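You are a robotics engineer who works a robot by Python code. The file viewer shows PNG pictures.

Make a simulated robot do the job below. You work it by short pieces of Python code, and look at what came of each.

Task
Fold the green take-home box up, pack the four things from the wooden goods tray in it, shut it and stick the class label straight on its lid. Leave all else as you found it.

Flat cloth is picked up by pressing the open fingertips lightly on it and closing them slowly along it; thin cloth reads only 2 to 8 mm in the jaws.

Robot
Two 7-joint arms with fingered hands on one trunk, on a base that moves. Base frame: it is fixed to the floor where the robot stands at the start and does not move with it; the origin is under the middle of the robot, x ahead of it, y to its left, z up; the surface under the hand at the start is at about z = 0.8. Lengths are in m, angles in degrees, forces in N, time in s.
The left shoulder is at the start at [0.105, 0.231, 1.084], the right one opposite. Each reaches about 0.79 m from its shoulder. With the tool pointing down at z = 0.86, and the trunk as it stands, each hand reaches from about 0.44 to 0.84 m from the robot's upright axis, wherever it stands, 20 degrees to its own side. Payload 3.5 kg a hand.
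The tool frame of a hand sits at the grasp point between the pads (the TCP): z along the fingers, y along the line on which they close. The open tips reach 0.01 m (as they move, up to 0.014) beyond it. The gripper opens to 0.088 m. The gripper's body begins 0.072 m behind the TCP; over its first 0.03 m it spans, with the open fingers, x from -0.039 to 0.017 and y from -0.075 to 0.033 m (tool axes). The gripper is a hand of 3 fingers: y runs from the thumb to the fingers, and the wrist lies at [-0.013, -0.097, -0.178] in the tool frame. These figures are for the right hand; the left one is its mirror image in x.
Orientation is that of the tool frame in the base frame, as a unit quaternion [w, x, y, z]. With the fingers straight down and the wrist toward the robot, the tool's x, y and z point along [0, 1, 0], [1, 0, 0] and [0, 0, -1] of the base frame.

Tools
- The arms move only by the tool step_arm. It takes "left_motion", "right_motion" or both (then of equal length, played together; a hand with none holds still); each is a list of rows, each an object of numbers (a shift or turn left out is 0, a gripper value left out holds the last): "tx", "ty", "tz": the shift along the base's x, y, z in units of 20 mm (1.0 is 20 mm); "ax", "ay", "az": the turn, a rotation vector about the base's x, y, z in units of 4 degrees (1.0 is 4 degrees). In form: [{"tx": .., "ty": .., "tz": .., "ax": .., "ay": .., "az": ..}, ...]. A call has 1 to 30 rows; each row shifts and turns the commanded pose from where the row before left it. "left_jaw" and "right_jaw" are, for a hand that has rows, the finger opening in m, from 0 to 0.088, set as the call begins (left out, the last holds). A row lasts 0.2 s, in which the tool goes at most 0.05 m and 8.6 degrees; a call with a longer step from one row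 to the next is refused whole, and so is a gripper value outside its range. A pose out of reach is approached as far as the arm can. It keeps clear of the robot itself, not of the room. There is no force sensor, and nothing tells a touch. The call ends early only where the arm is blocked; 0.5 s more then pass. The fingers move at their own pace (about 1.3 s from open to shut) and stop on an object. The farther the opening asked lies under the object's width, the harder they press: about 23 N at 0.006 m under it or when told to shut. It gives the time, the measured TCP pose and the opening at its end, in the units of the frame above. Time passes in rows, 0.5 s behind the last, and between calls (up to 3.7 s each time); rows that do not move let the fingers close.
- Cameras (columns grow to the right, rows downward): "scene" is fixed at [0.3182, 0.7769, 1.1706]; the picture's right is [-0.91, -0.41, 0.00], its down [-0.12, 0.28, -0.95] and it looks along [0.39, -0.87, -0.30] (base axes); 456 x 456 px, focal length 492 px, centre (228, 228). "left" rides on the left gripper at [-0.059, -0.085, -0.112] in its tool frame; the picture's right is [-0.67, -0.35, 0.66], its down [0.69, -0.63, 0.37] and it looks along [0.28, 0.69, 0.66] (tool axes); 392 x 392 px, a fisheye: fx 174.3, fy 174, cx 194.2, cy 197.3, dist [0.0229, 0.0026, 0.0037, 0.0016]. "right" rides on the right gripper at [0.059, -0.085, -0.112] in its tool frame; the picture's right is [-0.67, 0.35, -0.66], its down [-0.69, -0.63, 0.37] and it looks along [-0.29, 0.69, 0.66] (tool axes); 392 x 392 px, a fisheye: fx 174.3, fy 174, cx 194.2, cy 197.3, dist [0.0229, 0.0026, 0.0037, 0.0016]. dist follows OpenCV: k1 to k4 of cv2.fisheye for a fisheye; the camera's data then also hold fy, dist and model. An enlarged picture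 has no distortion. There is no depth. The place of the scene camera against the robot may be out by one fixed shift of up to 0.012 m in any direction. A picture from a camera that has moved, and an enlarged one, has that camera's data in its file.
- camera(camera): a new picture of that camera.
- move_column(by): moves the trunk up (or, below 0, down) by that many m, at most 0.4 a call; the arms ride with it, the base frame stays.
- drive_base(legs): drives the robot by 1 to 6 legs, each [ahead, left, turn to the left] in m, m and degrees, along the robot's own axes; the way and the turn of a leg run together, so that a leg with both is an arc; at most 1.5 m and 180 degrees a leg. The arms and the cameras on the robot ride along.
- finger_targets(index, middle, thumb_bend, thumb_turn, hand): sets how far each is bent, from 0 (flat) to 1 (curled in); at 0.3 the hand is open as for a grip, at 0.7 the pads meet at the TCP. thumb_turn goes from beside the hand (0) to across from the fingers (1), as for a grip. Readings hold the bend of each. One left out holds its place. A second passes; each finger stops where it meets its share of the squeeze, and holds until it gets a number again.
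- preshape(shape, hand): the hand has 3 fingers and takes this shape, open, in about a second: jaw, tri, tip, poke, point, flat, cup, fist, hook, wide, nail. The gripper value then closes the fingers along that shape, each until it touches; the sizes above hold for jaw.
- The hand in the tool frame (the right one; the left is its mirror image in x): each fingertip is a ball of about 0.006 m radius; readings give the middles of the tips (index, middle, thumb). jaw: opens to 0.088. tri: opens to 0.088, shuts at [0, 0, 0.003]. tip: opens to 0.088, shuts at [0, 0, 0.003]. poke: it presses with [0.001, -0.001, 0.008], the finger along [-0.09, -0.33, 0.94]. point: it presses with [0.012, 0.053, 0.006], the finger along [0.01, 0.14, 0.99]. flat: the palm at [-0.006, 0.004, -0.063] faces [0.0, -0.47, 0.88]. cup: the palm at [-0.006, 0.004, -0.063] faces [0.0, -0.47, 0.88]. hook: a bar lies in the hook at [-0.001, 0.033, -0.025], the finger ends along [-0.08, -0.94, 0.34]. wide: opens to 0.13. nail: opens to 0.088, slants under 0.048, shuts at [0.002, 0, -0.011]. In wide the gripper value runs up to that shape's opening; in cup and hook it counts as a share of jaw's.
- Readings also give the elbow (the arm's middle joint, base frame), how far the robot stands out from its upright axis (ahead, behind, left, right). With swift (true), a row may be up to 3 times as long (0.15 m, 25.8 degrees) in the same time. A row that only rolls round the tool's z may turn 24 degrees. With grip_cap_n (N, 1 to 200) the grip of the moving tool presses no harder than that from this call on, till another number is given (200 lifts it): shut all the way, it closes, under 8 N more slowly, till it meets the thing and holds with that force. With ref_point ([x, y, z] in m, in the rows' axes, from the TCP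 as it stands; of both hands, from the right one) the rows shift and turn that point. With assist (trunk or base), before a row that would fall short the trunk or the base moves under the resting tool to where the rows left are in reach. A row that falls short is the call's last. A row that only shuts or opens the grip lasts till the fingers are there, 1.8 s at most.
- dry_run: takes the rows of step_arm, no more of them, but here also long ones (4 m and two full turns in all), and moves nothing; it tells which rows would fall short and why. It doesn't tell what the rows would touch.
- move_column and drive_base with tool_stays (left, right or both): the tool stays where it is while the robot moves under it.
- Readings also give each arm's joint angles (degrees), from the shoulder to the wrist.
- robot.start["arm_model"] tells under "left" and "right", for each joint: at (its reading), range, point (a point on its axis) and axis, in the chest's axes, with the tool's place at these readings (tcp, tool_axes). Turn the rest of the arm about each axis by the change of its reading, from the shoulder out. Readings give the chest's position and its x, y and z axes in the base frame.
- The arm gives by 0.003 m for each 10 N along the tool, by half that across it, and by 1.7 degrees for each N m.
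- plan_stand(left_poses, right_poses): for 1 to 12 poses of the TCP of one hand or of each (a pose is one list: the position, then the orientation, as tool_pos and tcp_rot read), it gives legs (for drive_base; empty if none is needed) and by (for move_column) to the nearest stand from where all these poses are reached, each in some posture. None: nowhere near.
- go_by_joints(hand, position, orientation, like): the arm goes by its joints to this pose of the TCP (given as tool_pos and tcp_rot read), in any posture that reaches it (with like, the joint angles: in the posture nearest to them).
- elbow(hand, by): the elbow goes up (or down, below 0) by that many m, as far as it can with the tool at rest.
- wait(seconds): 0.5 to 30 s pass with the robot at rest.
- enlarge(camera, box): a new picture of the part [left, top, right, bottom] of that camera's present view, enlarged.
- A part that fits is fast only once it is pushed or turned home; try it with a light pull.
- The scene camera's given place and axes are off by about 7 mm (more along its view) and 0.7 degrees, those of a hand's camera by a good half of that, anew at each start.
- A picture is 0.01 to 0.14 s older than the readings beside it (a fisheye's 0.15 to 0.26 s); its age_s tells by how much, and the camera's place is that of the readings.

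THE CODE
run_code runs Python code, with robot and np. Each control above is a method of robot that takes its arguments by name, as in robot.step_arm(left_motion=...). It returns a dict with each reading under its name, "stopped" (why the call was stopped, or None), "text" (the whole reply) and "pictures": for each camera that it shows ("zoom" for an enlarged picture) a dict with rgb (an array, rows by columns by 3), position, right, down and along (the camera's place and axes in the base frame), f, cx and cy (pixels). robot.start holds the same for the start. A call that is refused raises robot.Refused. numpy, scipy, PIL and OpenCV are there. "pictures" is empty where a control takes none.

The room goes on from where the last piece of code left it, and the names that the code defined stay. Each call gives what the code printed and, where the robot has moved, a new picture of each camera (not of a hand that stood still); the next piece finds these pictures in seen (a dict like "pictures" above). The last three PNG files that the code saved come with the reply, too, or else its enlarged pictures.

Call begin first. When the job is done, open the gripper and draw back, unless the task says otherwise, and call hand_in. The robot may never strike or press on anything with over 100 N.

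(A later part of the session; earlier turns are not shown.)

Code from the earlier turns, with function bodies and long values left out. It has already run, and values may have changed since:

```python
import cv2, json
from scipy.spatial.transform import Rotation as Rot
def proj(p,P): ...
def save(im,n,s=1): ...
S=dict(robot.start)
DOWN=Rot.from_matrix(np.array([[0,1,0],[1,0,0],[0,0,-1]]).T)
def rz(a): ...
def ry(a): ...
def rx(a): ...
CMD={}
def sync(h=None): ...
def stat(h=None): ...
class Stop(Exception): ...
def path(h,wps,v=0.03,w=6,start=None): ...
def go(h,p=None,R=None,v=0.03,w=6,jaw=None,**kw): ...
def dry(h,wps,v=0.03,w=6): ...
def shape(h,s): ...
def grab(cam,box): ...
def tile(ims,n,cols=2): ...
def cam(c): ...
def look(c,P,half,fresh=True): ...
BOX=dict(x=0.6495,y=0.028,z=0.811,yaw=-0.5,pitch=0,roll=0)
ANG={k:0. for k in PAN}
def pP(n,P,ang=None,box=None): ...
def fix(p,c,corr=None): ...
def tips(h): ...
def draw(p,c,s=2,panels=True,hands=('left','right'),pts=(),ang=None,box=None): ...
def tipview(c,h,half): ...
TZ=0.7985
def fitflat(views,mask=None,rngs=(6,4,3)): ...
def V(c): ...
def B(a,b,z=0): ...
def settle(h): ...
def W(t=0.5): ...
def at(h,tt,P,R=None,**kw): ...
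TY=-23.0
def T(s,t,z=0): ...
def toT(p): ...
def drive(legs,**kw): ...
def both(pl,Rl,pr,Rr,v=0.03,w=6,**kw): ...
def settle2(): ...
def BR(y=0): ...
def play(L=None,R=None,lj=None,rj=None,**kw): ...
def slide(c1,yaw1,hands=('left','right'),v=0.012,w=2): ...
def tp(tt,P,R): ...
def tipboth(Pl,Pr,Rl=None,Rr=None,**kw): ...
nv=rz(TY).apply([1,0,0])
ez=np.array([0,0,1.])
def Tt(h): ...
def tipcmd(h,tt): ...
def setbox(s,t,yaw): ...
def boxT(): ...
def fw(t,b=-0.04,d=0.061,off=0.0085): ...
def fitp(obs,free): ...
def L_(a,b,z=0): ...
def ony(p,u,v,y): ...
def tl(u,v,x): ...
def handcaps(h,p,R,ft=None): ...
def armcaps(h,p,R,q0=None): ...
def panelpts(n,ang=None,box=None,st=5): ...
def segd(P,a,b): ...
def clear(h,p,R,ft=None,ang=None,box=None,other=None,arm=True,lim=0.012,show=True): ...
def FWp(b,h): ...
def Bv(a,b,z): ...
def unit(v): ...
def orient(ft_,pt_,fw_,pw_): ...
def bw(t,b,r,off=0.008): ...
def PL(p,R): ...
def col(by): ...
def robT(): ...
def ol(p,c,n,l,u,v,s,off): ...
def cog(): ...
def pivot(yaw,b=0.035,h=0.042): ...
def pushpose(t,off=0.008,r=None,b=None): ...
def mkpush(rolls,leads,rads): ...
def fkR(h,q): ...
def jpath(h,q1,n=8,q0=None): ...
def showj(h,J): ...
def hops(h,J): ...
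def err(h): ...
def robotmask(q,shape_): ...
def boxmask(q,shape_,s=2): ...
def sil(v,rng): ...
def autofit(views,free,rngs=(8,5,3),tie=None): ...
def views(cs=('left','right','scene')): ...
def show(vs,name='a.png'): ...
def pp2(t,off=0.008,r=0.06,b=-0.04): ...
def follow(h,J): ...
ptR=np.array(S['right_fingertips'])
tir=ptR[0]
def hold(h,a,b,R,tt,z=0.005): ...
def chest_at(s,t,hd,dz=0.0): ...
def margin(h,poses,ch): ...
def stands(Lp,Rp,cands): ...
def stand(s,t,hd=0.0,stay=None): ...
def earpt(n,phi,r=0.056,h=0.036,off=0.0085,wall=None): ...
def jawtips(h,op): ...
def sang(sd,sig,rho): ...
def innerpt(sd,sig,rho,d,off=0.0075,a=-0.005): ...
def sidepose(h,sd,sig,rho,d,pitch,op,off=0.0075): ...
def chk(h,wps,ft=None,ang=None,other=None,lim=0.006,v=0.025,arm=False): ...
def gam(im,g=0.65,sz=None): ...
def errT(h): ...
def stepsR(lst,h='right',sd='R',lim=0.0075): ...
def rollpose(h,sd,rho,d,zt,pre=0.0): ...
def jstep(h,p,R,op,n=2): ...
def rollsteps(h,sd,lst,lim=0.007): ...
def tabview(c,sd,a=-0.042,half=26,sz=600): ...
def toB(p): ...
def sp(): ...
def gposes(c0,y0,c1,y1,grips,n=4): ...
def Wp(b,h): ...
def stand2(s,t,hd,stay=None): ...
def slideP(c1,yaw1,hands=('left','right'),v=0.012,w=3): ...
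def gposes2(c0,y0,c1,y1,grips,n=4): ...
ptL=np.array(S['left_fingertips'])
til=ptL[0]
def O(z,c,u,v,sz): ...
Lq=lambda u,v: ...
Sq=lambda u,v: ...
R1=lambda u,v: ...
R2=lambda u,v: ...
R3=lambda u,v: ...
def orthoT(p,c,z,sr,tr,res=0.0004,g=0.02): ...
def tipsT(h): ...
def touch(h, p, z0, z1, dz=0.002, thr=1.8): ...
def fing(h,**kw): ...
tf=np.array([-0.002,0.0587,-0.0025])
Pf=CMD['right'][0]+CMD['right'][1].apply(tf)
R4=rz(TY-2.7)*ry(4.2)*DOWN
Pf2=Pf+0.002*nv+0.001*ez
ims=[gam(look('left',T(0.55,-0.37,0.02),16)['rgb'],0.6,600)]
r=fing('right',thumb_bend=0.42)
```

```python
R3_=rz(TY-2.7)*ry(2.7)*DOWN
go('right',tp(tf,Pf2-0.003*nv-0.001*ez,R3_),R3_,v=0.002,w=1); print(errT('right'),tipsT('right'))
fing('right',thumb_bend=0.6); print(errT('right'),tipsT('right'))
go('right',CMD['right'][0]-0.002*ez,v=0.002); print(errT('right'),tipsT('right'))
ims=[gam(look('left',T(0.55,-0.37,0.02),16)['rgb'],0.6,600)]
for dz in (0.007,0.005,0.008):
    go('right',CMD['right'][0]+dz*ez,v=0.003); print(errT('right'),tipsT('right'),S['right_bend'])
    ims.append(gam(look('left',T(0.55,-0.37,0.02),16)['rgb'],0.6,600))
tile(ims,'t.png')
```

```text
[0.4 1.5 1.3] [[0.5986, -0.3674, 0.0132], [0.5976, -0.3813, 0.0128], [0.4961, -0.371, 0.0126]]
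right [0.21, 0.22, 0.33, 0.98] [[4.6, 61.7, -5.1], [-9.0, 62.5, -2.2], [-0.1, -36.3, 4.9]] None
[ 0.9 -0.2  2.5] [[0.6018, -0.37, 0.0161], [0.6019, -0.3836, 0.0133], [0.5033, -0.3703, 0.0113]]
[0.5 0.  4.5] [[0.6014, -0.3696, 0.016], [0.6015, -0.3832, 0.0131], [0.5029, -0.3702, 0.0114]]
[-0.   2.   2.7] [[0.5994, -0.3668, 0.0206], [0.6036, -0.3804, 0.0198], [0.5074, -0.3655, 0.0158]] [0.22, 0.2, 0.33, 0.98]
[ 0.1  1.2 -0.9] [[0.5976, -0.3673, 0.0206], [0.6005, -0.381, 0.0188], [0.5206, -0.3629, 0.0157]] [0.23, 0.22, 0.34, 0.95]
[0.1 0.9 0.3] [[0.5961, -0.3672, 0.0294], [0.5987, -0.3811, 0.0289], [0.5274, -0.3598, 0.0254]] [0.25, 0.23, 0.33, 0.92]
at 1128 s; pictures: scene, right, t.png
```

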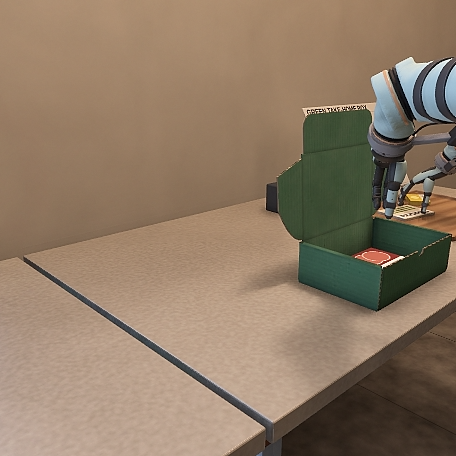

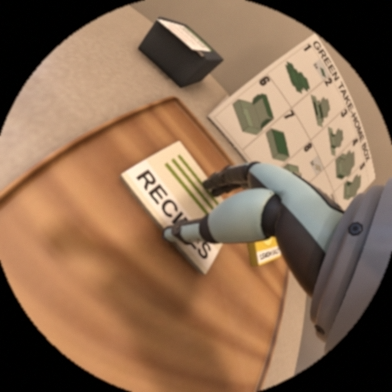

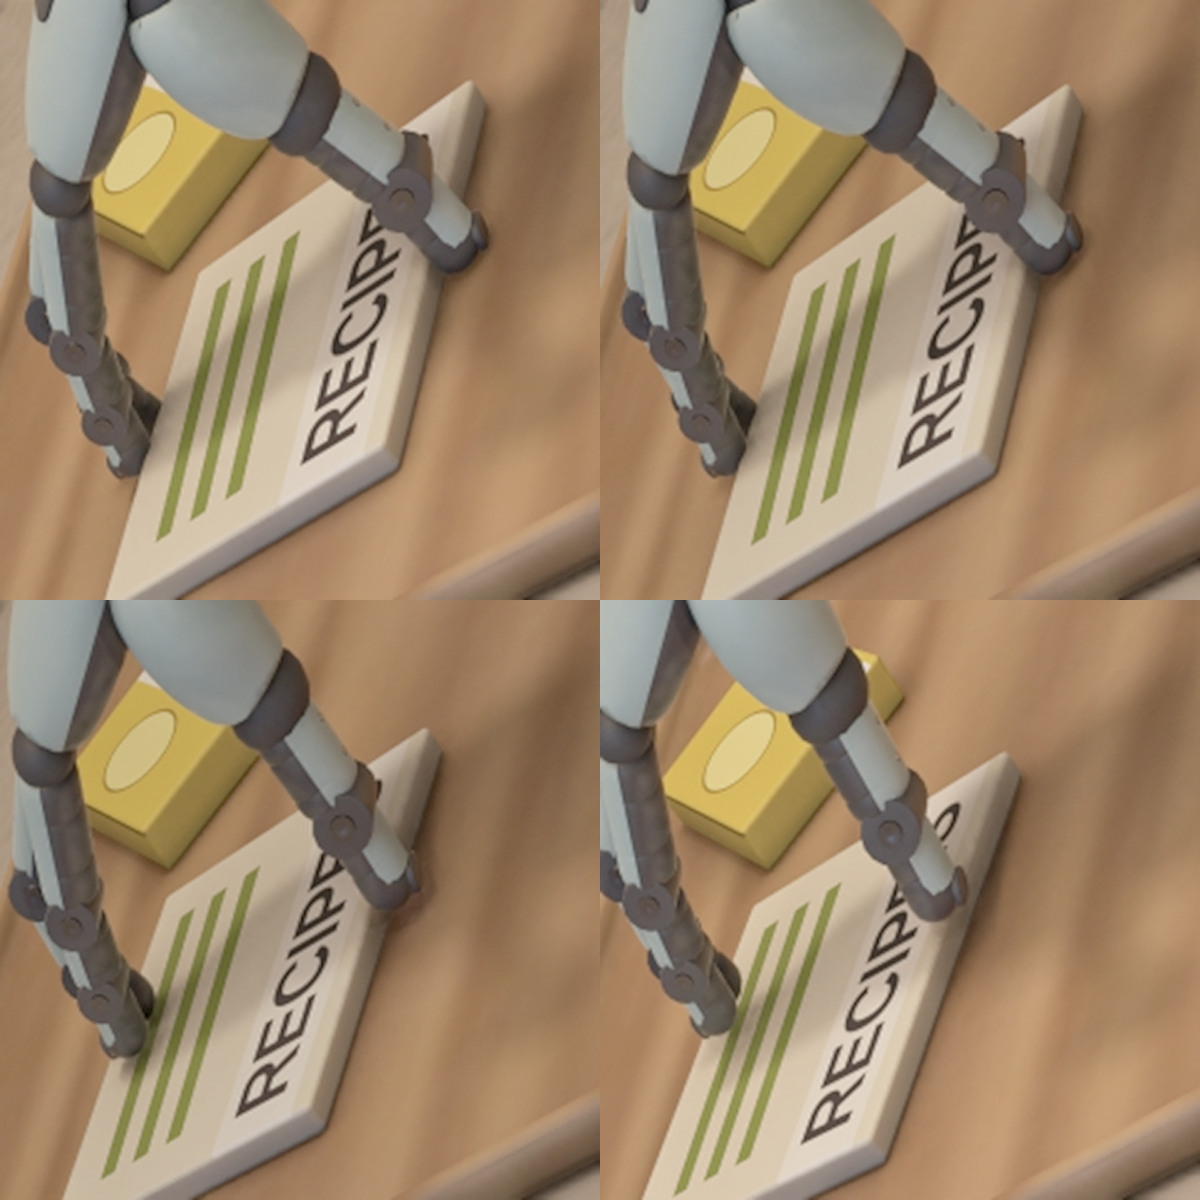

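```python
go('right',T(0.55,-0.377,0.07),rz(TY-8)*ry(8)*DOWN,v=0.01)
shape('right','wide'); sync()
A=[]
for op in (0.094,0.088,0.096,0.088,0.082,0.088):
    play(R=[CMD['right']]*4,rj=op,grip_cap_n=200); print(op,S['right_opening'],np.round(np.array(S['right_fingertips'])*1000,1).tolist())
play(R=[CMD['right']]*4,rj=0.10); settle('right')
z=look('right',T(0.57,-0.37,0.01),75)
zl=look('left',T(0.53,-0.32,0.008),8)
tile([orthoT(z,'right',0.0105,(0.49,0.69),(-0.48,-0.26),res=0.0003),gam(zl['rgb'],0.6,666)],'t.png')
P=T(0.53,-0.32,0.004); q=fix(zl,'left'); print((proj(q,P+0.01*ez)-proj(q,P))*666/zl['rgb'].shape[0])
```

```text
right wide [0.23, 0.24, 0.07, 1.0] [[0.0055, 0.0576, -0.0012], [-0.0084, 0.0587, -0.0016], [0.0013, -0.0592, -0.0034]] 0.1035
0.094 0.0895 [[5.0, 48.6, 1.8], [-8.5, 52.8, 2.0], [0.0, -53.4, 0.4]]
0.088 0.0832 [[5.3, 50.1, 2.4], [-9.3, 50.1, 3.0], [-0.3, -50.2, 1.7]]
0.096 0.0969 [[4.4, 53.1, -0.6], [-8.4, 54.0, 1.8], [-0.3, -54.3, -0.9]]
0.088 0.0808 [[5.1, 46.8, 3.4], [-8.6, 49.8, 2.6], [-0.3, -49.8, 1.8]]
0.082 0.0813 [[5.1, 46.8, 3.4], [-9.6, 47.4, 3.3], [-0.5, -47.5, 2.6]]
0.088 0.0879 [[4.9, 50.2, 1.1], [-9.6, 49.8, 2.7], [-0.5, -50.5, 0.5]]
[-28.12668762 -37.10722699]
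at 1145 s; pictures: scene, right, t.png
```

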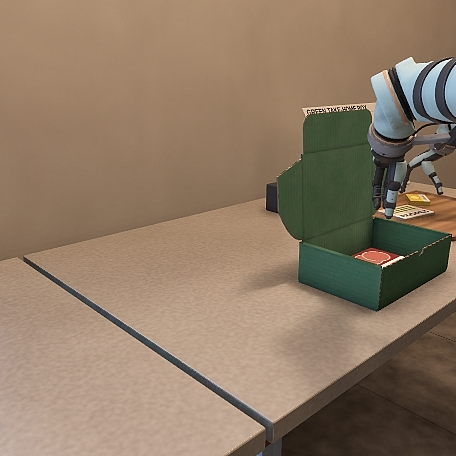

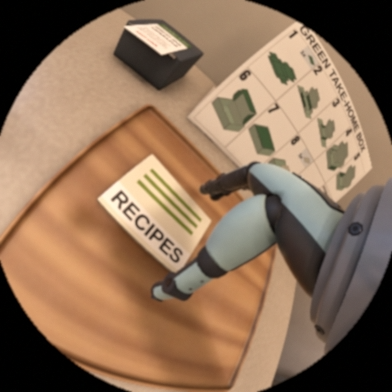

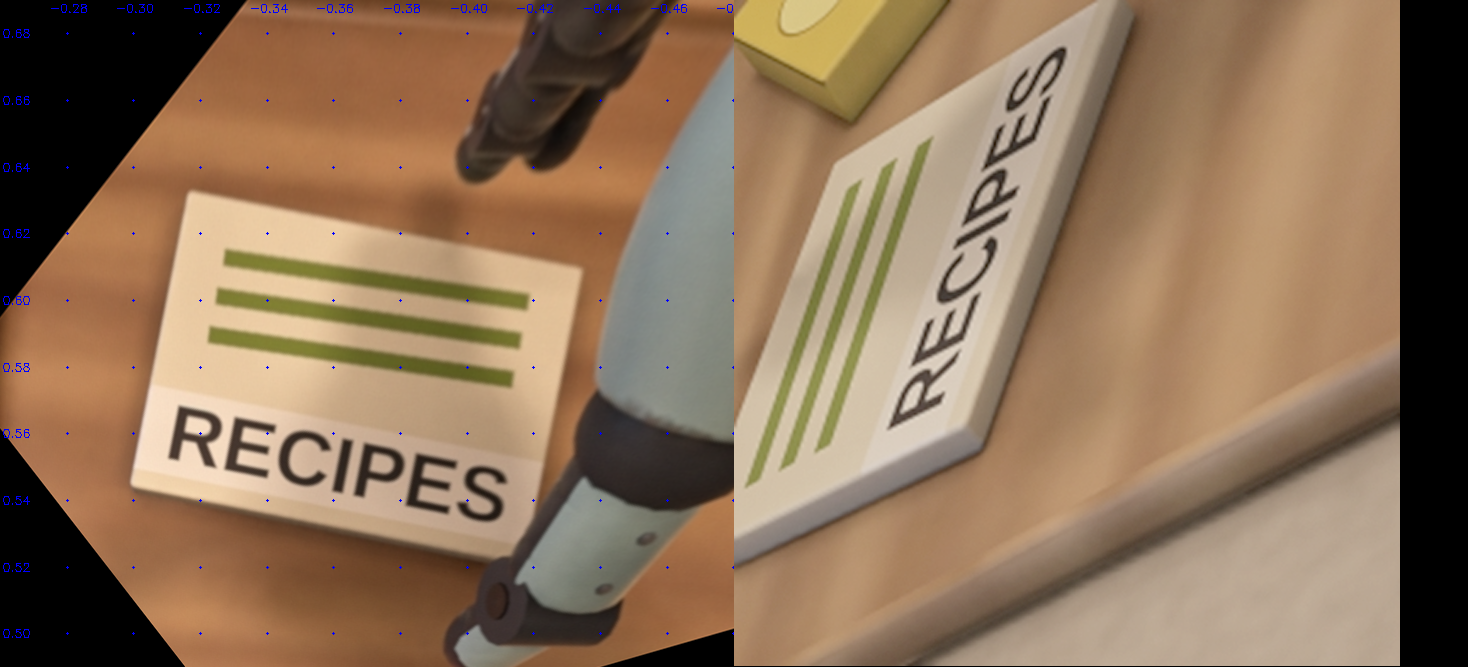

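```python
R=rz(TY-11)*rx(-4)*ry(-0.7)*DOWN
go('right',T(0.5778,-0.3655,0.025),R,v=0.01,jaw=0.098); settle('right'); print(S['right_opening'],tipsT('right'))
zt=touch('right',CMD['right'][0],0.016,0.006,thr=2.2); print(zt)
p=CMD['right'][0].copy(); p[2]=TZ+zt+0.002
go('right',p,v=0.003)
play(R=[CMD['right']]*10,rj=0.074,grip_cap_n=6); print(S['right_opening'],errT('right'),tipsT('right'))
go('right',p-0.004*ez,v=0.002); print(S['right_opening'],errT('right'),tipsT('right'))
ims=[gam(look('left',T(0.575,-0.365,0.015),14)['rgb'],0.6,600)]
for dz in (0.006,0.004,0.006):
    go('right',CMD['right'][0]+dz*ez,v=0.006); print(S['right_opening'],errT('right'),tipsT('right'))
    ims.append(gam(look('left',T(0.575,-0.365,0.015),14)['rgb'],0.6,600))
    if S['right_opening']<0.08: break
tile(ims,'t.png')
```

```text
0.0957 [[0.6294, -0.3717, 0.0232], [0.6291, -0.386, 0.0244], [0.5224, -0.3556, 0.0253]]
0.0160 [-0.7  1.  -0.3] [0.0146, 0.0158, 0.0169]
0.0140 [-1.1  0.9 -1.4] [0.0121, 0.0127, 0.0137]
0.0120 [-1.2  0.1 -0.5] [0.0115, 0.0117, 0.0126]
0.0100 [-1.   1.1  2.1] [0.0121, 0.0127, 0.0127]
0.0080 [-1.1 -0.   3.7] [0.0144, 0.0137, 0.0137]
0.0117
0.087 [-0.7  2.4  1.9] [[0.6269, -0.3682, 0.014], [0.6236, -0.3828, 0.0139], [0.5272, -0.3538, 0.0134]]
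0.087 [-0.8  2.5  5.7] [[0.6268, -0.3682, 0.014], [0.6235, -0.3828, 0.0139], [0.5271, -0.3538, 0.013]]
0.0867 [-1.8  1.  -0.4] [[0.624, -0.3694, 0.0128], [0.6209, -0.3841, 0.0134], [0.5261, -0.3553, 0.0132]]
0.0864 [-1.7  1.   0.4] [[0.6241, -0.3694, 0.0176], [0.6208, -0.3836, 0.019], [0.5266, -0.3537, 0.0187]]
0.0864 [-1.8  1.3  0.1] [[0.624, -0.3691, 0.0233], [0.6207, -0.3834, 0.0247], [0.5265, -0.3535, 0.0244]]
at 1156 s; pictures: scene, right, t.png
```

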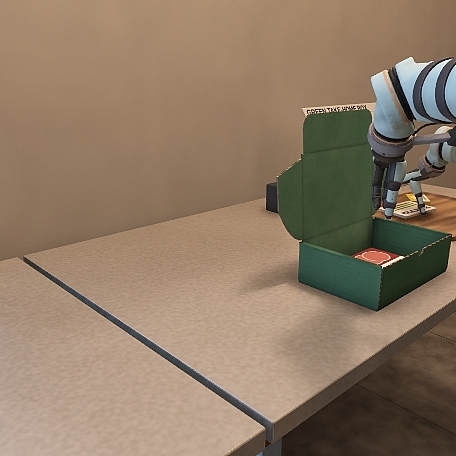

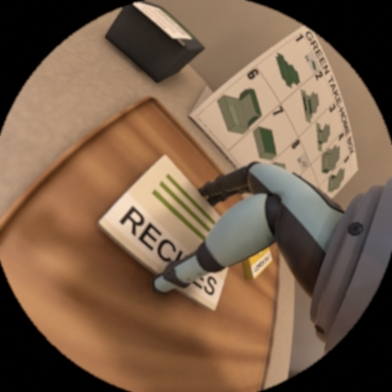

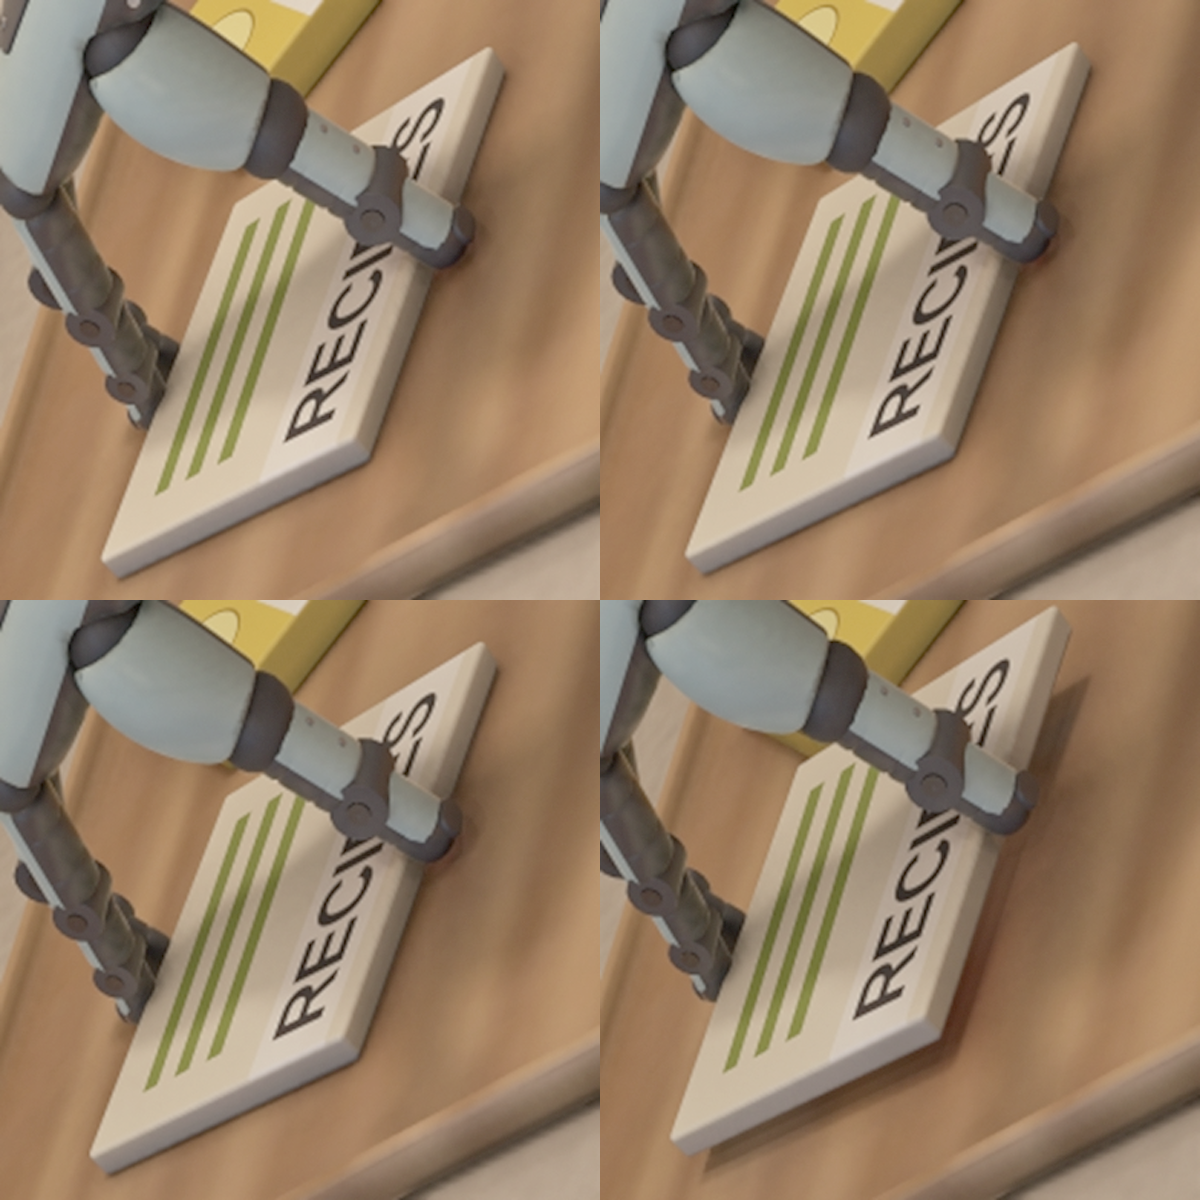

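```python
a=grab('right',[90,140,250,300])
Rc=rz(TY)*rx(-4)*ry(-0.7)*DOWN
go('right',T(0.48,-0.36,0.028),Rc,v=0.012,w=3); W(3)
b=grab('right',[90,140,250,300]); print(S['right_opening'],S['right_fingertips'])
d=np.abs(a['rgb'].astype(int)-b['rgb']).clip(0,85).astype(np.uint8)*3
tile([gam(a['rgb'],0.9,550),gam(b['rgb'],0.9,550),cv2.resize(d,(550,550))],'t.png',3)
```

```text
0.0841 [[0.0047, 0.0477, 0.0027], [-0.0098, 0.049, 0.0031], [0.0001, -0.0494, 0.0004]]
at 1162 s; pictures: scene, right, t.png
```

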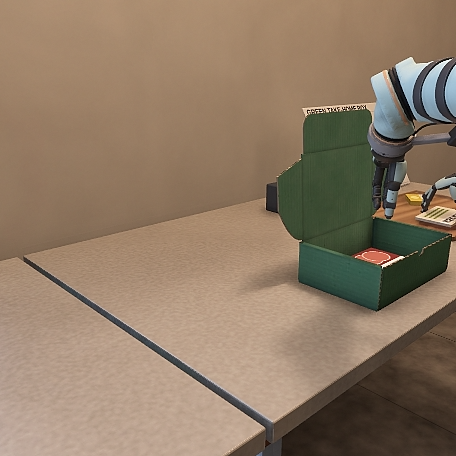

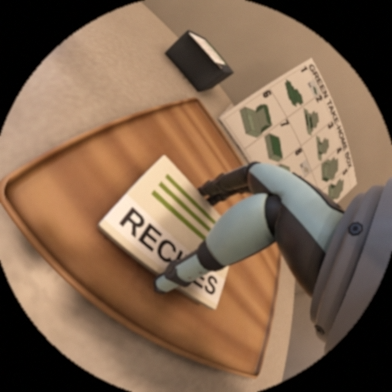

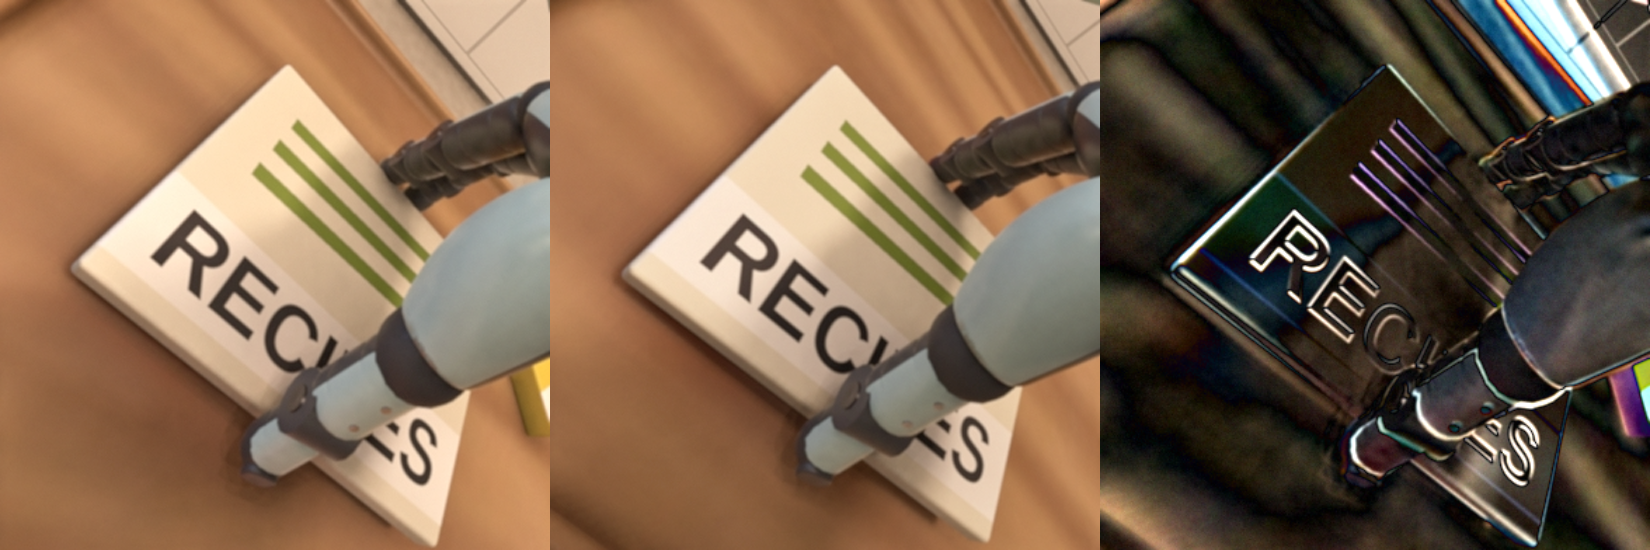

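```python
go('right',T(0.47,-0.36,0.034),v=0.008)
stand2(-0.17,-0.04,0); print(S['right_opening'],tipsT('right'))
if S['right_opening']<0.079: raise Stop('lost')
Rc=BR(0); Rc=rz(BOX['yaw'])*rx(-4)*ry(-0.7)*DOWN
play(R=path('right',[(T(0.41,-0.19,0.05),Rc),(T(0.41,-0.15,0.10),Rc),(B(-0.006,0.001,0.10),Rc),(B(0.0,0.001,0.085),Rc),(B(0.0,0.001,0.042),Rc)],v=0.014)); settle('right'); print(S['right_opening'])
ia=gam(cam('right')['rgb'],0.8,600)
zt=touch('right',CMD['right'][0],0.036,0.028,thr=1.8)
play(R=[CMD['right']]*4,rj=0.10,grip_cap_n=200); print(S['right_opening'],tipsT('right'))
go('right',B(0.0,0.001,0.055),v=0.005); go('right',B(-0.002,0.002,0.11),BR(0),v=0.015)
tile([ia],'t.png',1)
```

```text
None [-0.1745, 0.0278, -23.2]
robot T (array([-0.171, -0.043]), -0.2)
0.0854 [[0.456, -0.2268, 0.031], [0.4572, -0.2413, 0.0317], [0.3588, -0.2312, 0.0321]]
0.0838
0.0360 [-0. -0.  1.] [0.0345, 0.0352, 0.036]
0.0340 [-0.2  0.3  2. ] [0.0336, 0.0343, 0.0347]
0.0978 [[0.4734, 0.0685, 0.0348], [0.4763, 0.0537, 0.0359], [0.3642, 0.0638, 0.0372]]
at 1178 s; pictures: scene, right, left, t.png
```

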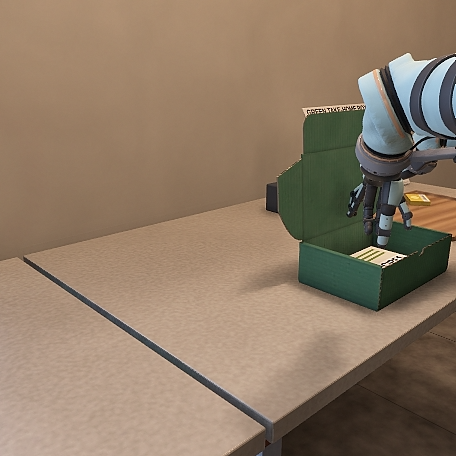

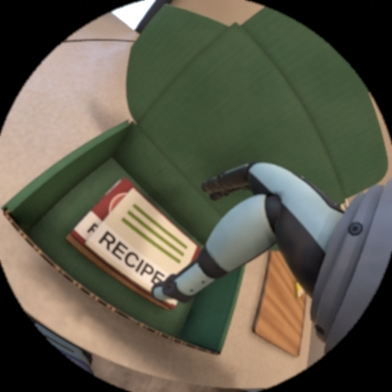

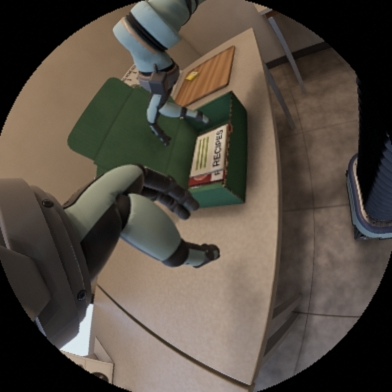

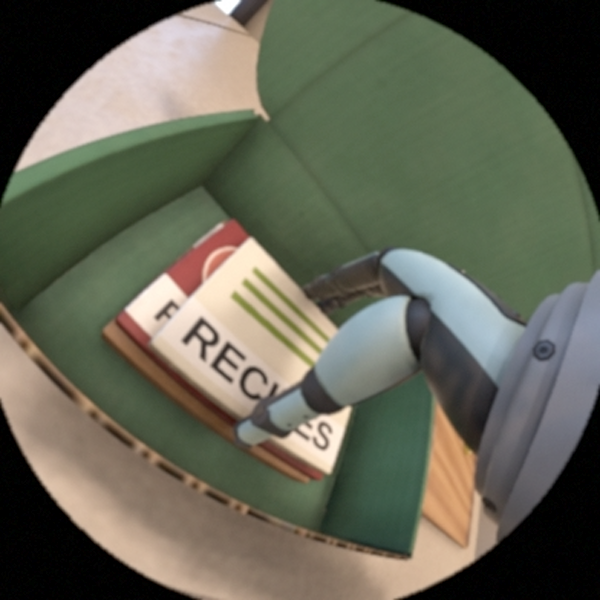

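```python
go('right',B(-0.02,-0.10,0.12),v=0.02)
go('right',T(0.45,-0.22,0.11),rz(TY+15)*DOWN)
shape('right','jaw'); sync()
stand2(-0.11,-0.25,0)
go('right',T(0.60,-0.525,0.06),rz(TY+36.5)*ry(5)*DOWN,jaw=0.072); settle('right'); stat()
z=look('right',T(0.62,-0.51,0.01),60)
tile([orthoT(z,'right',0.016,(0.54,0.72),(-0.60,-0.42),res=0.0003)],'t.png',1)
```

```text
right jaw [0.31, 0.3, 0.26, 0.97] [[0.0052, 0.0485, 0.0035], [-0.0097, 0.0506, 0.003], [0.0001, -0.0507, 0.0011]] 0.0822
None [-0.2005, -0.1874, -22.9]
robot T (array([-0.111, -0.251]), 0.1)
left pos [ 0.3585 -0.084   0.9579] err mm [ 0.1  0.  -0.1] rot err [-0.   0.1 -0. ] open 0.0396 jaw q [74.7, 106.2, -56.5, 117.1, 135.7, -58.9, -7.9]
right pos [ 0.3475 -0.718   0.8569] err mm [ 0.3 -0.3 -1.6] rot err [-0.2 -0.1 -0. ] open 0.073 jaw q [85.3, 53.4, -60.1, 52.3, 114.8, -71.3, -3.9]
at 1186 s; pictures: scene, right, left, t.png
```

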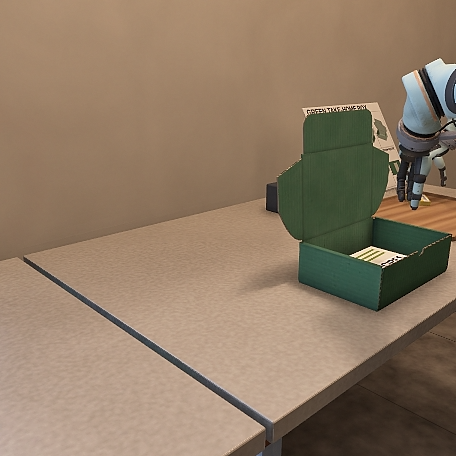

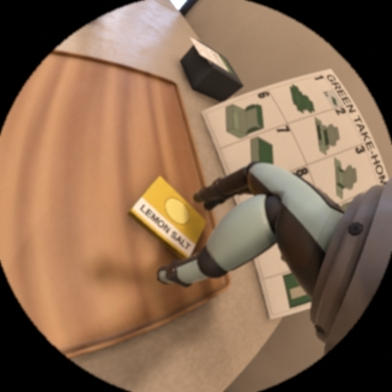

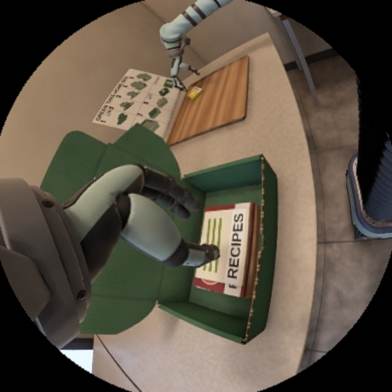

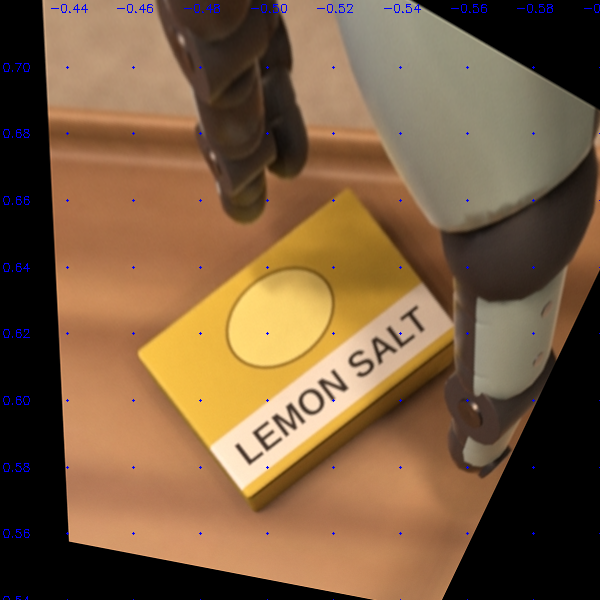

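```python
R=rz(TY+37.8)*DOWN
go('right',T(0.617,-0.508,0.03),R,v=0.012); settle('right')
go('right',T(0.617,-0.508,0.0165),v=0.005); print(errT('right'),tipsT('right'))
play(R=[CMD['right']]*7,rj=0.04,grip_cap_n=10); print(S['right_opening'],errT('right'))
go('right',T(0.617,-0.508,0.04),v=0.006); print(S['right_opening']); ia=gam(cam('right')['rgb'],0.8,600)
if not 0.047<S['right_opening']<0.058: raise Stop('grip')
go('right',T(0.50,-0.44,0.05),BR(0),v=0.015)
stand2(-0.17,-0.04,0); print(S['right_opening'],tipsT('right'))
play(R=path('right',[(T(0.41,-0.17,0.11),BR(0)),(B(-0.003,0.001,0.11),BR(0)),(B(0.0,0.001,0.052),BR(0))],v=0.016)); settle('right'); print(S['right_opening'])
zt=touch('right',CMD['right'][0],0.046,0.038,thr=1.8)
play(R=[CMD['right']]*4,rj=0.07,grip_cap_n=200); print(S['right_opening'],tipsT('right'))
go('right',B(0.0,0.001,0.065),v=0.005); go('right',B(-0.02,-0.03,0.13),BR(0),v=0.015)
tile([ia],'t.png',1)
```

```text
[-0.3 -0.6  0.2] [[0.6469, -0.4792, 0.0126], [0.6555, -0.49, 0.0134], [0.5833, -0.5354, 0.0149]]
0.0502 [-0.5 -0.9  0.3]
0.0502
None [-0.1677, 0.0273, -23.2]
robot T (array([-0.165, -0.04 ]), -0.2)
0.0495 [[0.4733, -0.2302, 0.0475], [0.473, -0.2432, 0.047], [0.4103, -0.2344, 0.0467]]
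0.0492
0.0460 [-0.1 -1.1  0.2] [0.0428, 0.0418, 0.0442]
0.0440 [ 0.2 -0.7  1.4] [0.0421, 0.0411, 0.0433]
0.0420 [-0.3 -0.6  2.9] [0.0418, 0.0423, 0.0427]
0.0581 [[0.4513, 0.0687, 0.0423], [0.4578, 0.0546, 0.0431], [0.3874, 0.0645, 0.0435]]
at 1212 s; pictures: scene, right, left, t.png
```

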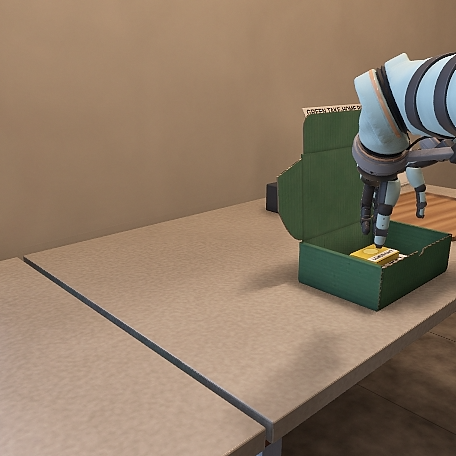

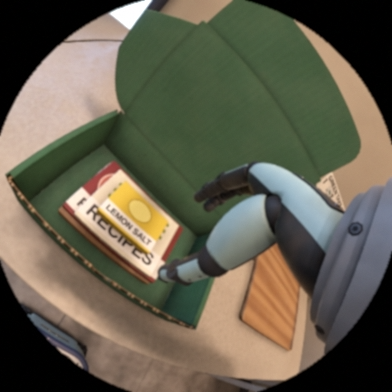

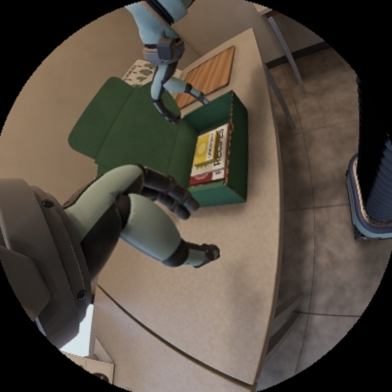

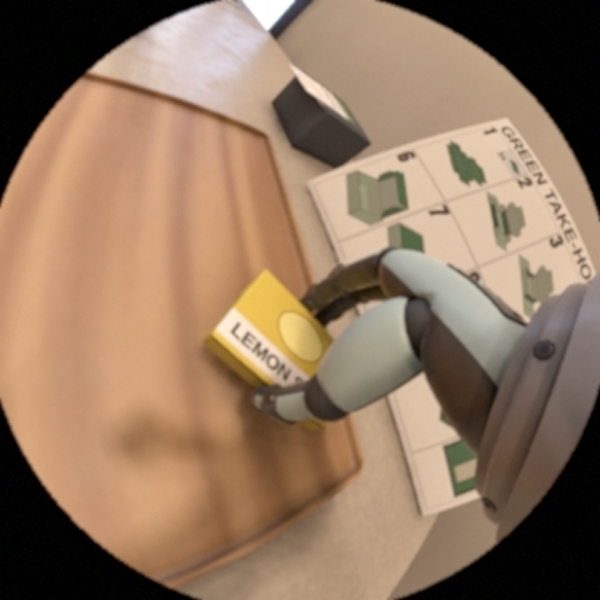

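```python
vs=views(); autofit(vs,['x','y','yaw','back','lid'],rngs=(5,3))
def lidpt(u,b,off,ang=None):  # off>0: inside face, off<0: outside face (m)
    return pP('lid',(151.13+u*1000,b*1000,off*1000),ang)
def tuckpt(phi,r,b,off=-0.0085,ang=None):
    return pP('tuck',(304.85+r*1000,b*1000,off*1000),dict(ang or ANG,tuck=phi))
def dustpt(sd,phi,u,r,off=-0.0085,ang=None):
    sg=1 if sd=='L' else -1
    return pP('dust'+sd,(151.13+u*1000,sg*(111.71+r*1000),off*1000),dict(ang or ANG,**{'dust'+sd:phi}))
print(np.round(toB(lidpt(0.125,0.095,0.009)),4),np.round(toB(tuckpt(0,0.05,0.05)),4),np.round(toB(tuckpt(100,0.05,0.05)),4))
RLb=BR(-50)*Rot.identity(); RLb=rz(BOX['yaw']-50)*ry(-35)*DOWN
RRp=rz(BOX['yaw']+20)*ry(-5)*DOWN
PLb=tp(til,lidpt(0.122,0.096,0.009),RLb)
Rp=[(tp(tir,tuckpt(phi,0.052,0.05),RRp),RRp) for phi in (0,50,100)]
for dz in (0,0.1):
    for c in [(-0.17,0.1,0),(-0.17,0.17,0),(-0.12,0.12,0),(-0.22,0.12,0)]:
        ch=chest_at(*c,dz); print(dz,c,margin('left',[(PLb,RLb)],ch),margin('right',Rp,ch))
CL_=handcaps('left',PLb,RLb,ptL)
for phi in (0,50,100):
    clear('left',PLb,RLb,ptL,dict(ANG,tuck=phi),arm=False,lim=0.008)
    clear('right',tp(tir,tuckpt(phi,0.052,0.05),RRp),RRp,ptR,dict(ANG,tuck=phi),other=CL_,arm=False,lim=0.015)
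```

```text
fit {'x': 0.4122, 'y': -0.1083, 'yaw': -23.3, 'back': 90.3, 'lid': -5.8} [0.4217 0.0614] med 0.97 {'base': 80, 'front': 70, 'back': 8, 'lid': 5, 'tuck': 66, 'feL': 16, 'beL': 14, 'sideL': 53, 'spineL': 15, 'innerL': 5, 'dustL': 32, 'feR': 23, 'beR': 4, 'sideR': 45, 'spineR': 25, 'innerR': 22, 'dustR': 7}
[0.0796 0.095  0.1996] [0.1046 0.05   0.2763] [0.0424 0.05   0.2302]
0 (-0.17, 0.1, 0) (67, (0, 2)) (54, (1, 6))
0 (-0.17, 0.17, 0) (61, (0, 2)) (49, (1, 6))
0 (-0.12, 0.12, 0) (56, (0, 4)) (48, (1, 6))
0 (-0.22, 0.12, 0) (61, (0, 2)) (52, (0, 2))
0.1 (-0.17, 0.1, 0) (60, (0, 2)) (54, (0, 2))
0.1 (-0.17, 0.17, 0) (58, (0, 2)) (62, (2, 4))
0.1 (-0.12, 0.12, 0) (65, (0, 2)) (49, (2, 4))
0.1 (-0.22, 0.12, 0) (54, (0, 2)) (50, (0, 2))
left ik 0.00  [(3, 'idx2', 'lid')]
right ik 0.00  [(-4, 'idx2', 'tuck'), (12, 'idx1', 'tuck'), (12, 'th2', 'tuck'), (14, 'mid1', 'tuck'), (14, 'mid3', 'tuck')]
left ik 0.00  [(3, 'idx2', 'lid')]
right ik 0.00  [(-1, 'idx2', 'tuck'), (11, 'th2', 'tuck'), (14, 'mid1', 'tuck'), (14, 'mid3', 'tuck')]
left ik 0.00  [(-1, 'idx1', 'tuck'), (-1, 'idx2', 'tuck'), (3, 'idx2', 'lid')]
right ik 0.00  [(-1, 'idx2', 'tuck')]
at 1212 s; pictures: none, as the robot has not moved
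```

```python
ANG.update(back=89,lid=-3.8)
both(T(0.32,0.27,0.17),rz(BOX['yaw']-60)*ry(-20)*DOWN,T(0.34,-0.0,0.20),rz(BOX['yaw']+20)*DOWN)
shape('left','point'); shape('right','point'); sync()
stand2(-0.19,0.12,0,'both'); W(0.5)
ptL=np.array(S['left_fingertips']); til=ptL[0]; ptR=np.array(S['right_fingertips']); tir=ptR[0]; print(til,tir)
RLb=rz(BOX['yaw']-60)*ry(-40)*DOWN
wl=[(tp(til,lidpt(0.116,0.11,0.05),RLb),RLb),(tp(til,lidpt(0.116,0.097,0.022),RLb),RLb)]
wr=[(tp(tir,B(0.0,-0.02,0.33),RRp),RRp),(tp(tir,tuckpt(0,0.095,0.045,-0.018),RRp),RRp)]
chk('left',wl,ptL,lim=0.008,arm=True); chk('right',wr,ptR,other=handcaps('left',*wl[-1],ptL),lim=0.01,arm=True)
play(L=path('left',wl,v=0.02)); play(R=path('right',wr,v=0.025)); settle2(); stat()
vs=views(); autofit(vs,['x','y','yaw','lid','tuck'],rngs=(6,4,3)); show(vs)
```

```text
left point [0.26, 0.96, 0.99, 0.58] [[-0.0116, 0.0562, -0.0025], [0.007, -0.0073, -0.0426], [-0.017, 0.0282, -0.0236]] 0.0
right point [0.24, 0.98, 0.97, 0.59] [[0.0121, 0.0571, -0.0013], [-0.0081, -0.006, -0.0459], [0.0157, 0.0276, -0.0228]] 0.0
None [-0.1303, 0.1868, -23.0]
robot T (array([-0.193,  0.121]), 0.0)
[-0.0105  0.0522  0.0002] [ 0.0125  0.0527 -0.0005]
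left pos [ 0.517  -0.0042  0.9551] err mm [ 0.1 -0.1 -1.7] rot err [ 0.  -0.1  0.4] open 0.0 point q [67.9, 48.3, -35.7, 82.5, 117.2, -41.4, -28.7]
right pos [ 0.4843 -0.1222  1.115 ] err mm [-0.1  0.4  1. ] rot err [ 0.1 -0.4 -0.1] open 0.0 point q [114.4, 38.5, -57.5, 61.2, 100.6, -92.0, 55.9]
fit {'x': 0.4099, 'y': -0.1081, 'yaw': -22.5, 'lid': -4.9, 'tuck': 5.2} [0.4195 0.0607] med 0.9 {'base': 11, 'front': 19, 'back': 8, 'lid': 7, 'tuck': 85, 'beL': 11, 'sideL': 33, 'spineL': 13, 'dustL': 10, 'feR': 3, 'beR': 5, 'sideR': 39, 'spineR': 34, 'innerR': 24, 'dustR': 48}
at 1227 s; pictures: scene, right, left, a.png
```

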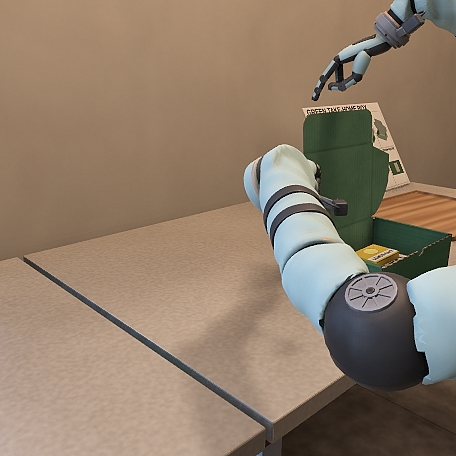

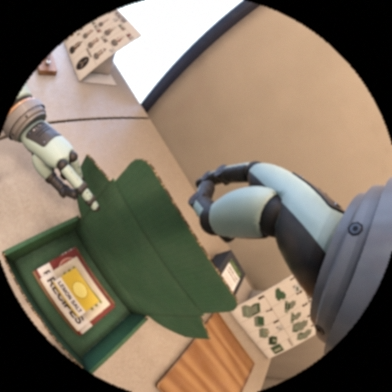

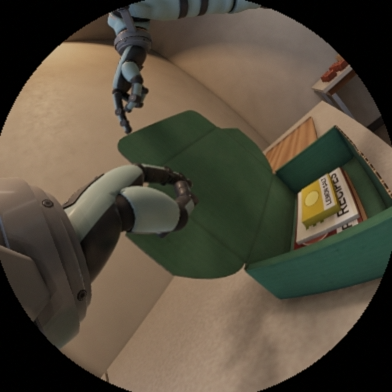

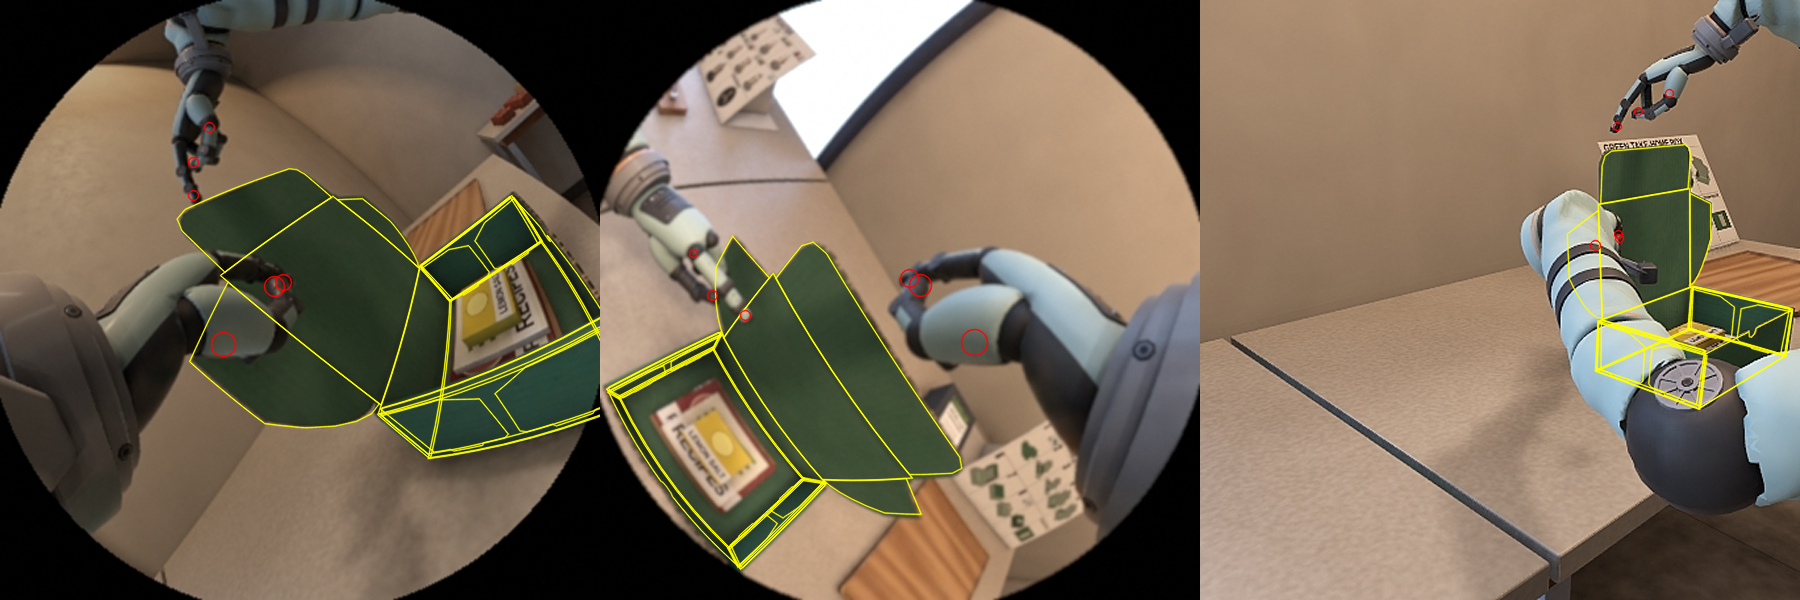

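```python
ANG.update(lid=-3.8,tuck=1.0)
def rb(th): return Rot.from_rotvec(-np.radians(th)*Bv(0,1,0))   # turns with the lid as it leans forward
print(np.round(toB(lidpt(0.15,0,0,dict(ANG,lid=12))),3), np.round(rb(90).apply(ez)@Bv(1,0,0),2))
A12=dict(ANG,lid=12)
RLb=rb(10)*rz(BOX['yaw']-58)*ry(-50)*DOWN
PLb=tp(til,lidpt(0.112,0.072,0.009,A12),RLb); CL_=handcaps('left',PLb,RLb,ptL)+armcaps('left',PLb,RLb)[0]
seq=[(-3.8,0,0.056,-0.018),(2,2,0.056,-0.013),(12,5,0.055,-0.011),(12,25,0.053,-0.009),(12,45,0.052,-0.0085),(12,65,0.052,-0.0085),(12,85,0.052,-0.0085),(12,100,0.052,-0.0085)]
WP=[(tp(tir,tuckpt(phi,r_,0.083,off,dict(ANG,lid=l_)),RRp),RRp) for l_,phi,r_,off in seq]
for w_,k in zip(WP,seq):
    A=dict(ANG,lid=k[0],tuck=k[1]); print(k[:2],end=' '); clear('right',*w_,ptR,A,other=CL_,lim=0.01); clear('left',PLb,RLb,ptL,A,arm=False,lim=0.008)
dry('left',[(PLb,RLb)]); dry('right',WP)
```

```text
[0.05  0.    0.221] -1.0
(-3.8, 0) right ik 0.00 [112, 34, -60, 63, 96, -88, 60] [(6, 'idx2', 'tuck'), (6, 'th2', 'tuck'), (9, 'mid1', 'tuck'), (9, 'mid2', 'tuck'), (9, 'mid3', 'tuck')]
left ik 0.00  []
(2, 2) right ik 0.00 [112, 38, -60, 73, 97, -91, 67] [(3, 'idx2', 'tuck'), (10, 'th2', 'tuck')]
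left ik 0.00  []
(12, 5) right ik 0.00 [111, 43, -61, 86, 99, -94, 77] [(1, 'idx2', 'tuck')]
left ik 0.00  [(2, 'idx2', 'lid'), (8, 'mid1', 'dustL'), (8, 'mid3', 'dustL')]
(12, 25) right ik 0.00 [110, 45, -61, 92, 99, -96, 82] [(-1, 'idx2', 'tuck')]
left ik 0.00  [(2, 'idx2', 'lid'), (8, 'mid1', 'dustL'), (8, 'mid3', 'dustL')]
(12, 45) right ik 0.00 [110, 46, -62, 97, 98, -95, 85] [(-1, 'idx2', 'tuck')]
left ik 0.00  [(2, 'idx2', 'lid'), (8, 'mid1', 'dustL'), (8, 'mid3', 'dustL')]
(12, 65) right ik 0.00 [109, 47, -64, 100, 97, -94, 88] [(-1, 'idx2', 'tuck')]
left ik 0.00  [(2, 'idx2', 'lid'), (8, 'mid1', 'dustL'), (8, 'mid3', 'dustL')]
(12, 85) right ik 0.00 [106, 47, -64, 102, 94, -94, 89] [(-1, 'idx2', 'tuck')]
left ik 0.00  [(2, 'idx2', 'lid'), (8, 'mid1', 'dustL'), (8, 'mid3', 'dustL')]
(12, 100) right ik 0.00 [105, 47, -64, 103, 92, -93, 89] [(-1, 'idx2', 'tuck')]
left ik 0.00  [(2, 'idx2', 'lid'), (5, 'idx1', 'tuck'), (7, 'idx2', 'tuck'), (8, 'mid1', 'dustL'), (8, 'mid3', 'dustL')]
every row is in reach
left fingertips at the last pose, as now bent (base frame): [[0.481, -0.061, 0.979], [0.49, 0.014, 0.962], [0.473, -0.028, 0.97]]
every row is in reach
right fingertips at the last pose, as now bent (base frame): [[0.442, -0.029, 1.012], [0.377, -0.046, 1.054], [0.413, -0.025, 1.032]]
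at 1227 s; pictures: scene
```

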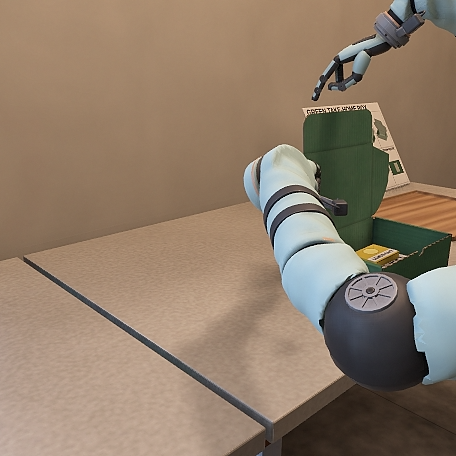

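```python
go('left',PLb,RLb,v=0.012); settle('left')
go('right',WP[0][0]+0.04*ez,RRp,v=0.015); go('right',*WP[0],v=0.008)
play(R=path('right',WP[1:5],v=0.008)); print(errT('left'),errT('right'),S['left_fingertips'][0],S['right_fingertips'][0])
ANG.update(lid=12,tuck=45); vs=views(); show(vs)
```

```text
[-1.5 -0.4 -0. ] [0.2 1.6 1.9] [-0.0144, 0.0496, 0.0005] [0.0114, 0.0546, -0.0002]
at 1235 s; pictures: scene, right, left, a.png
```

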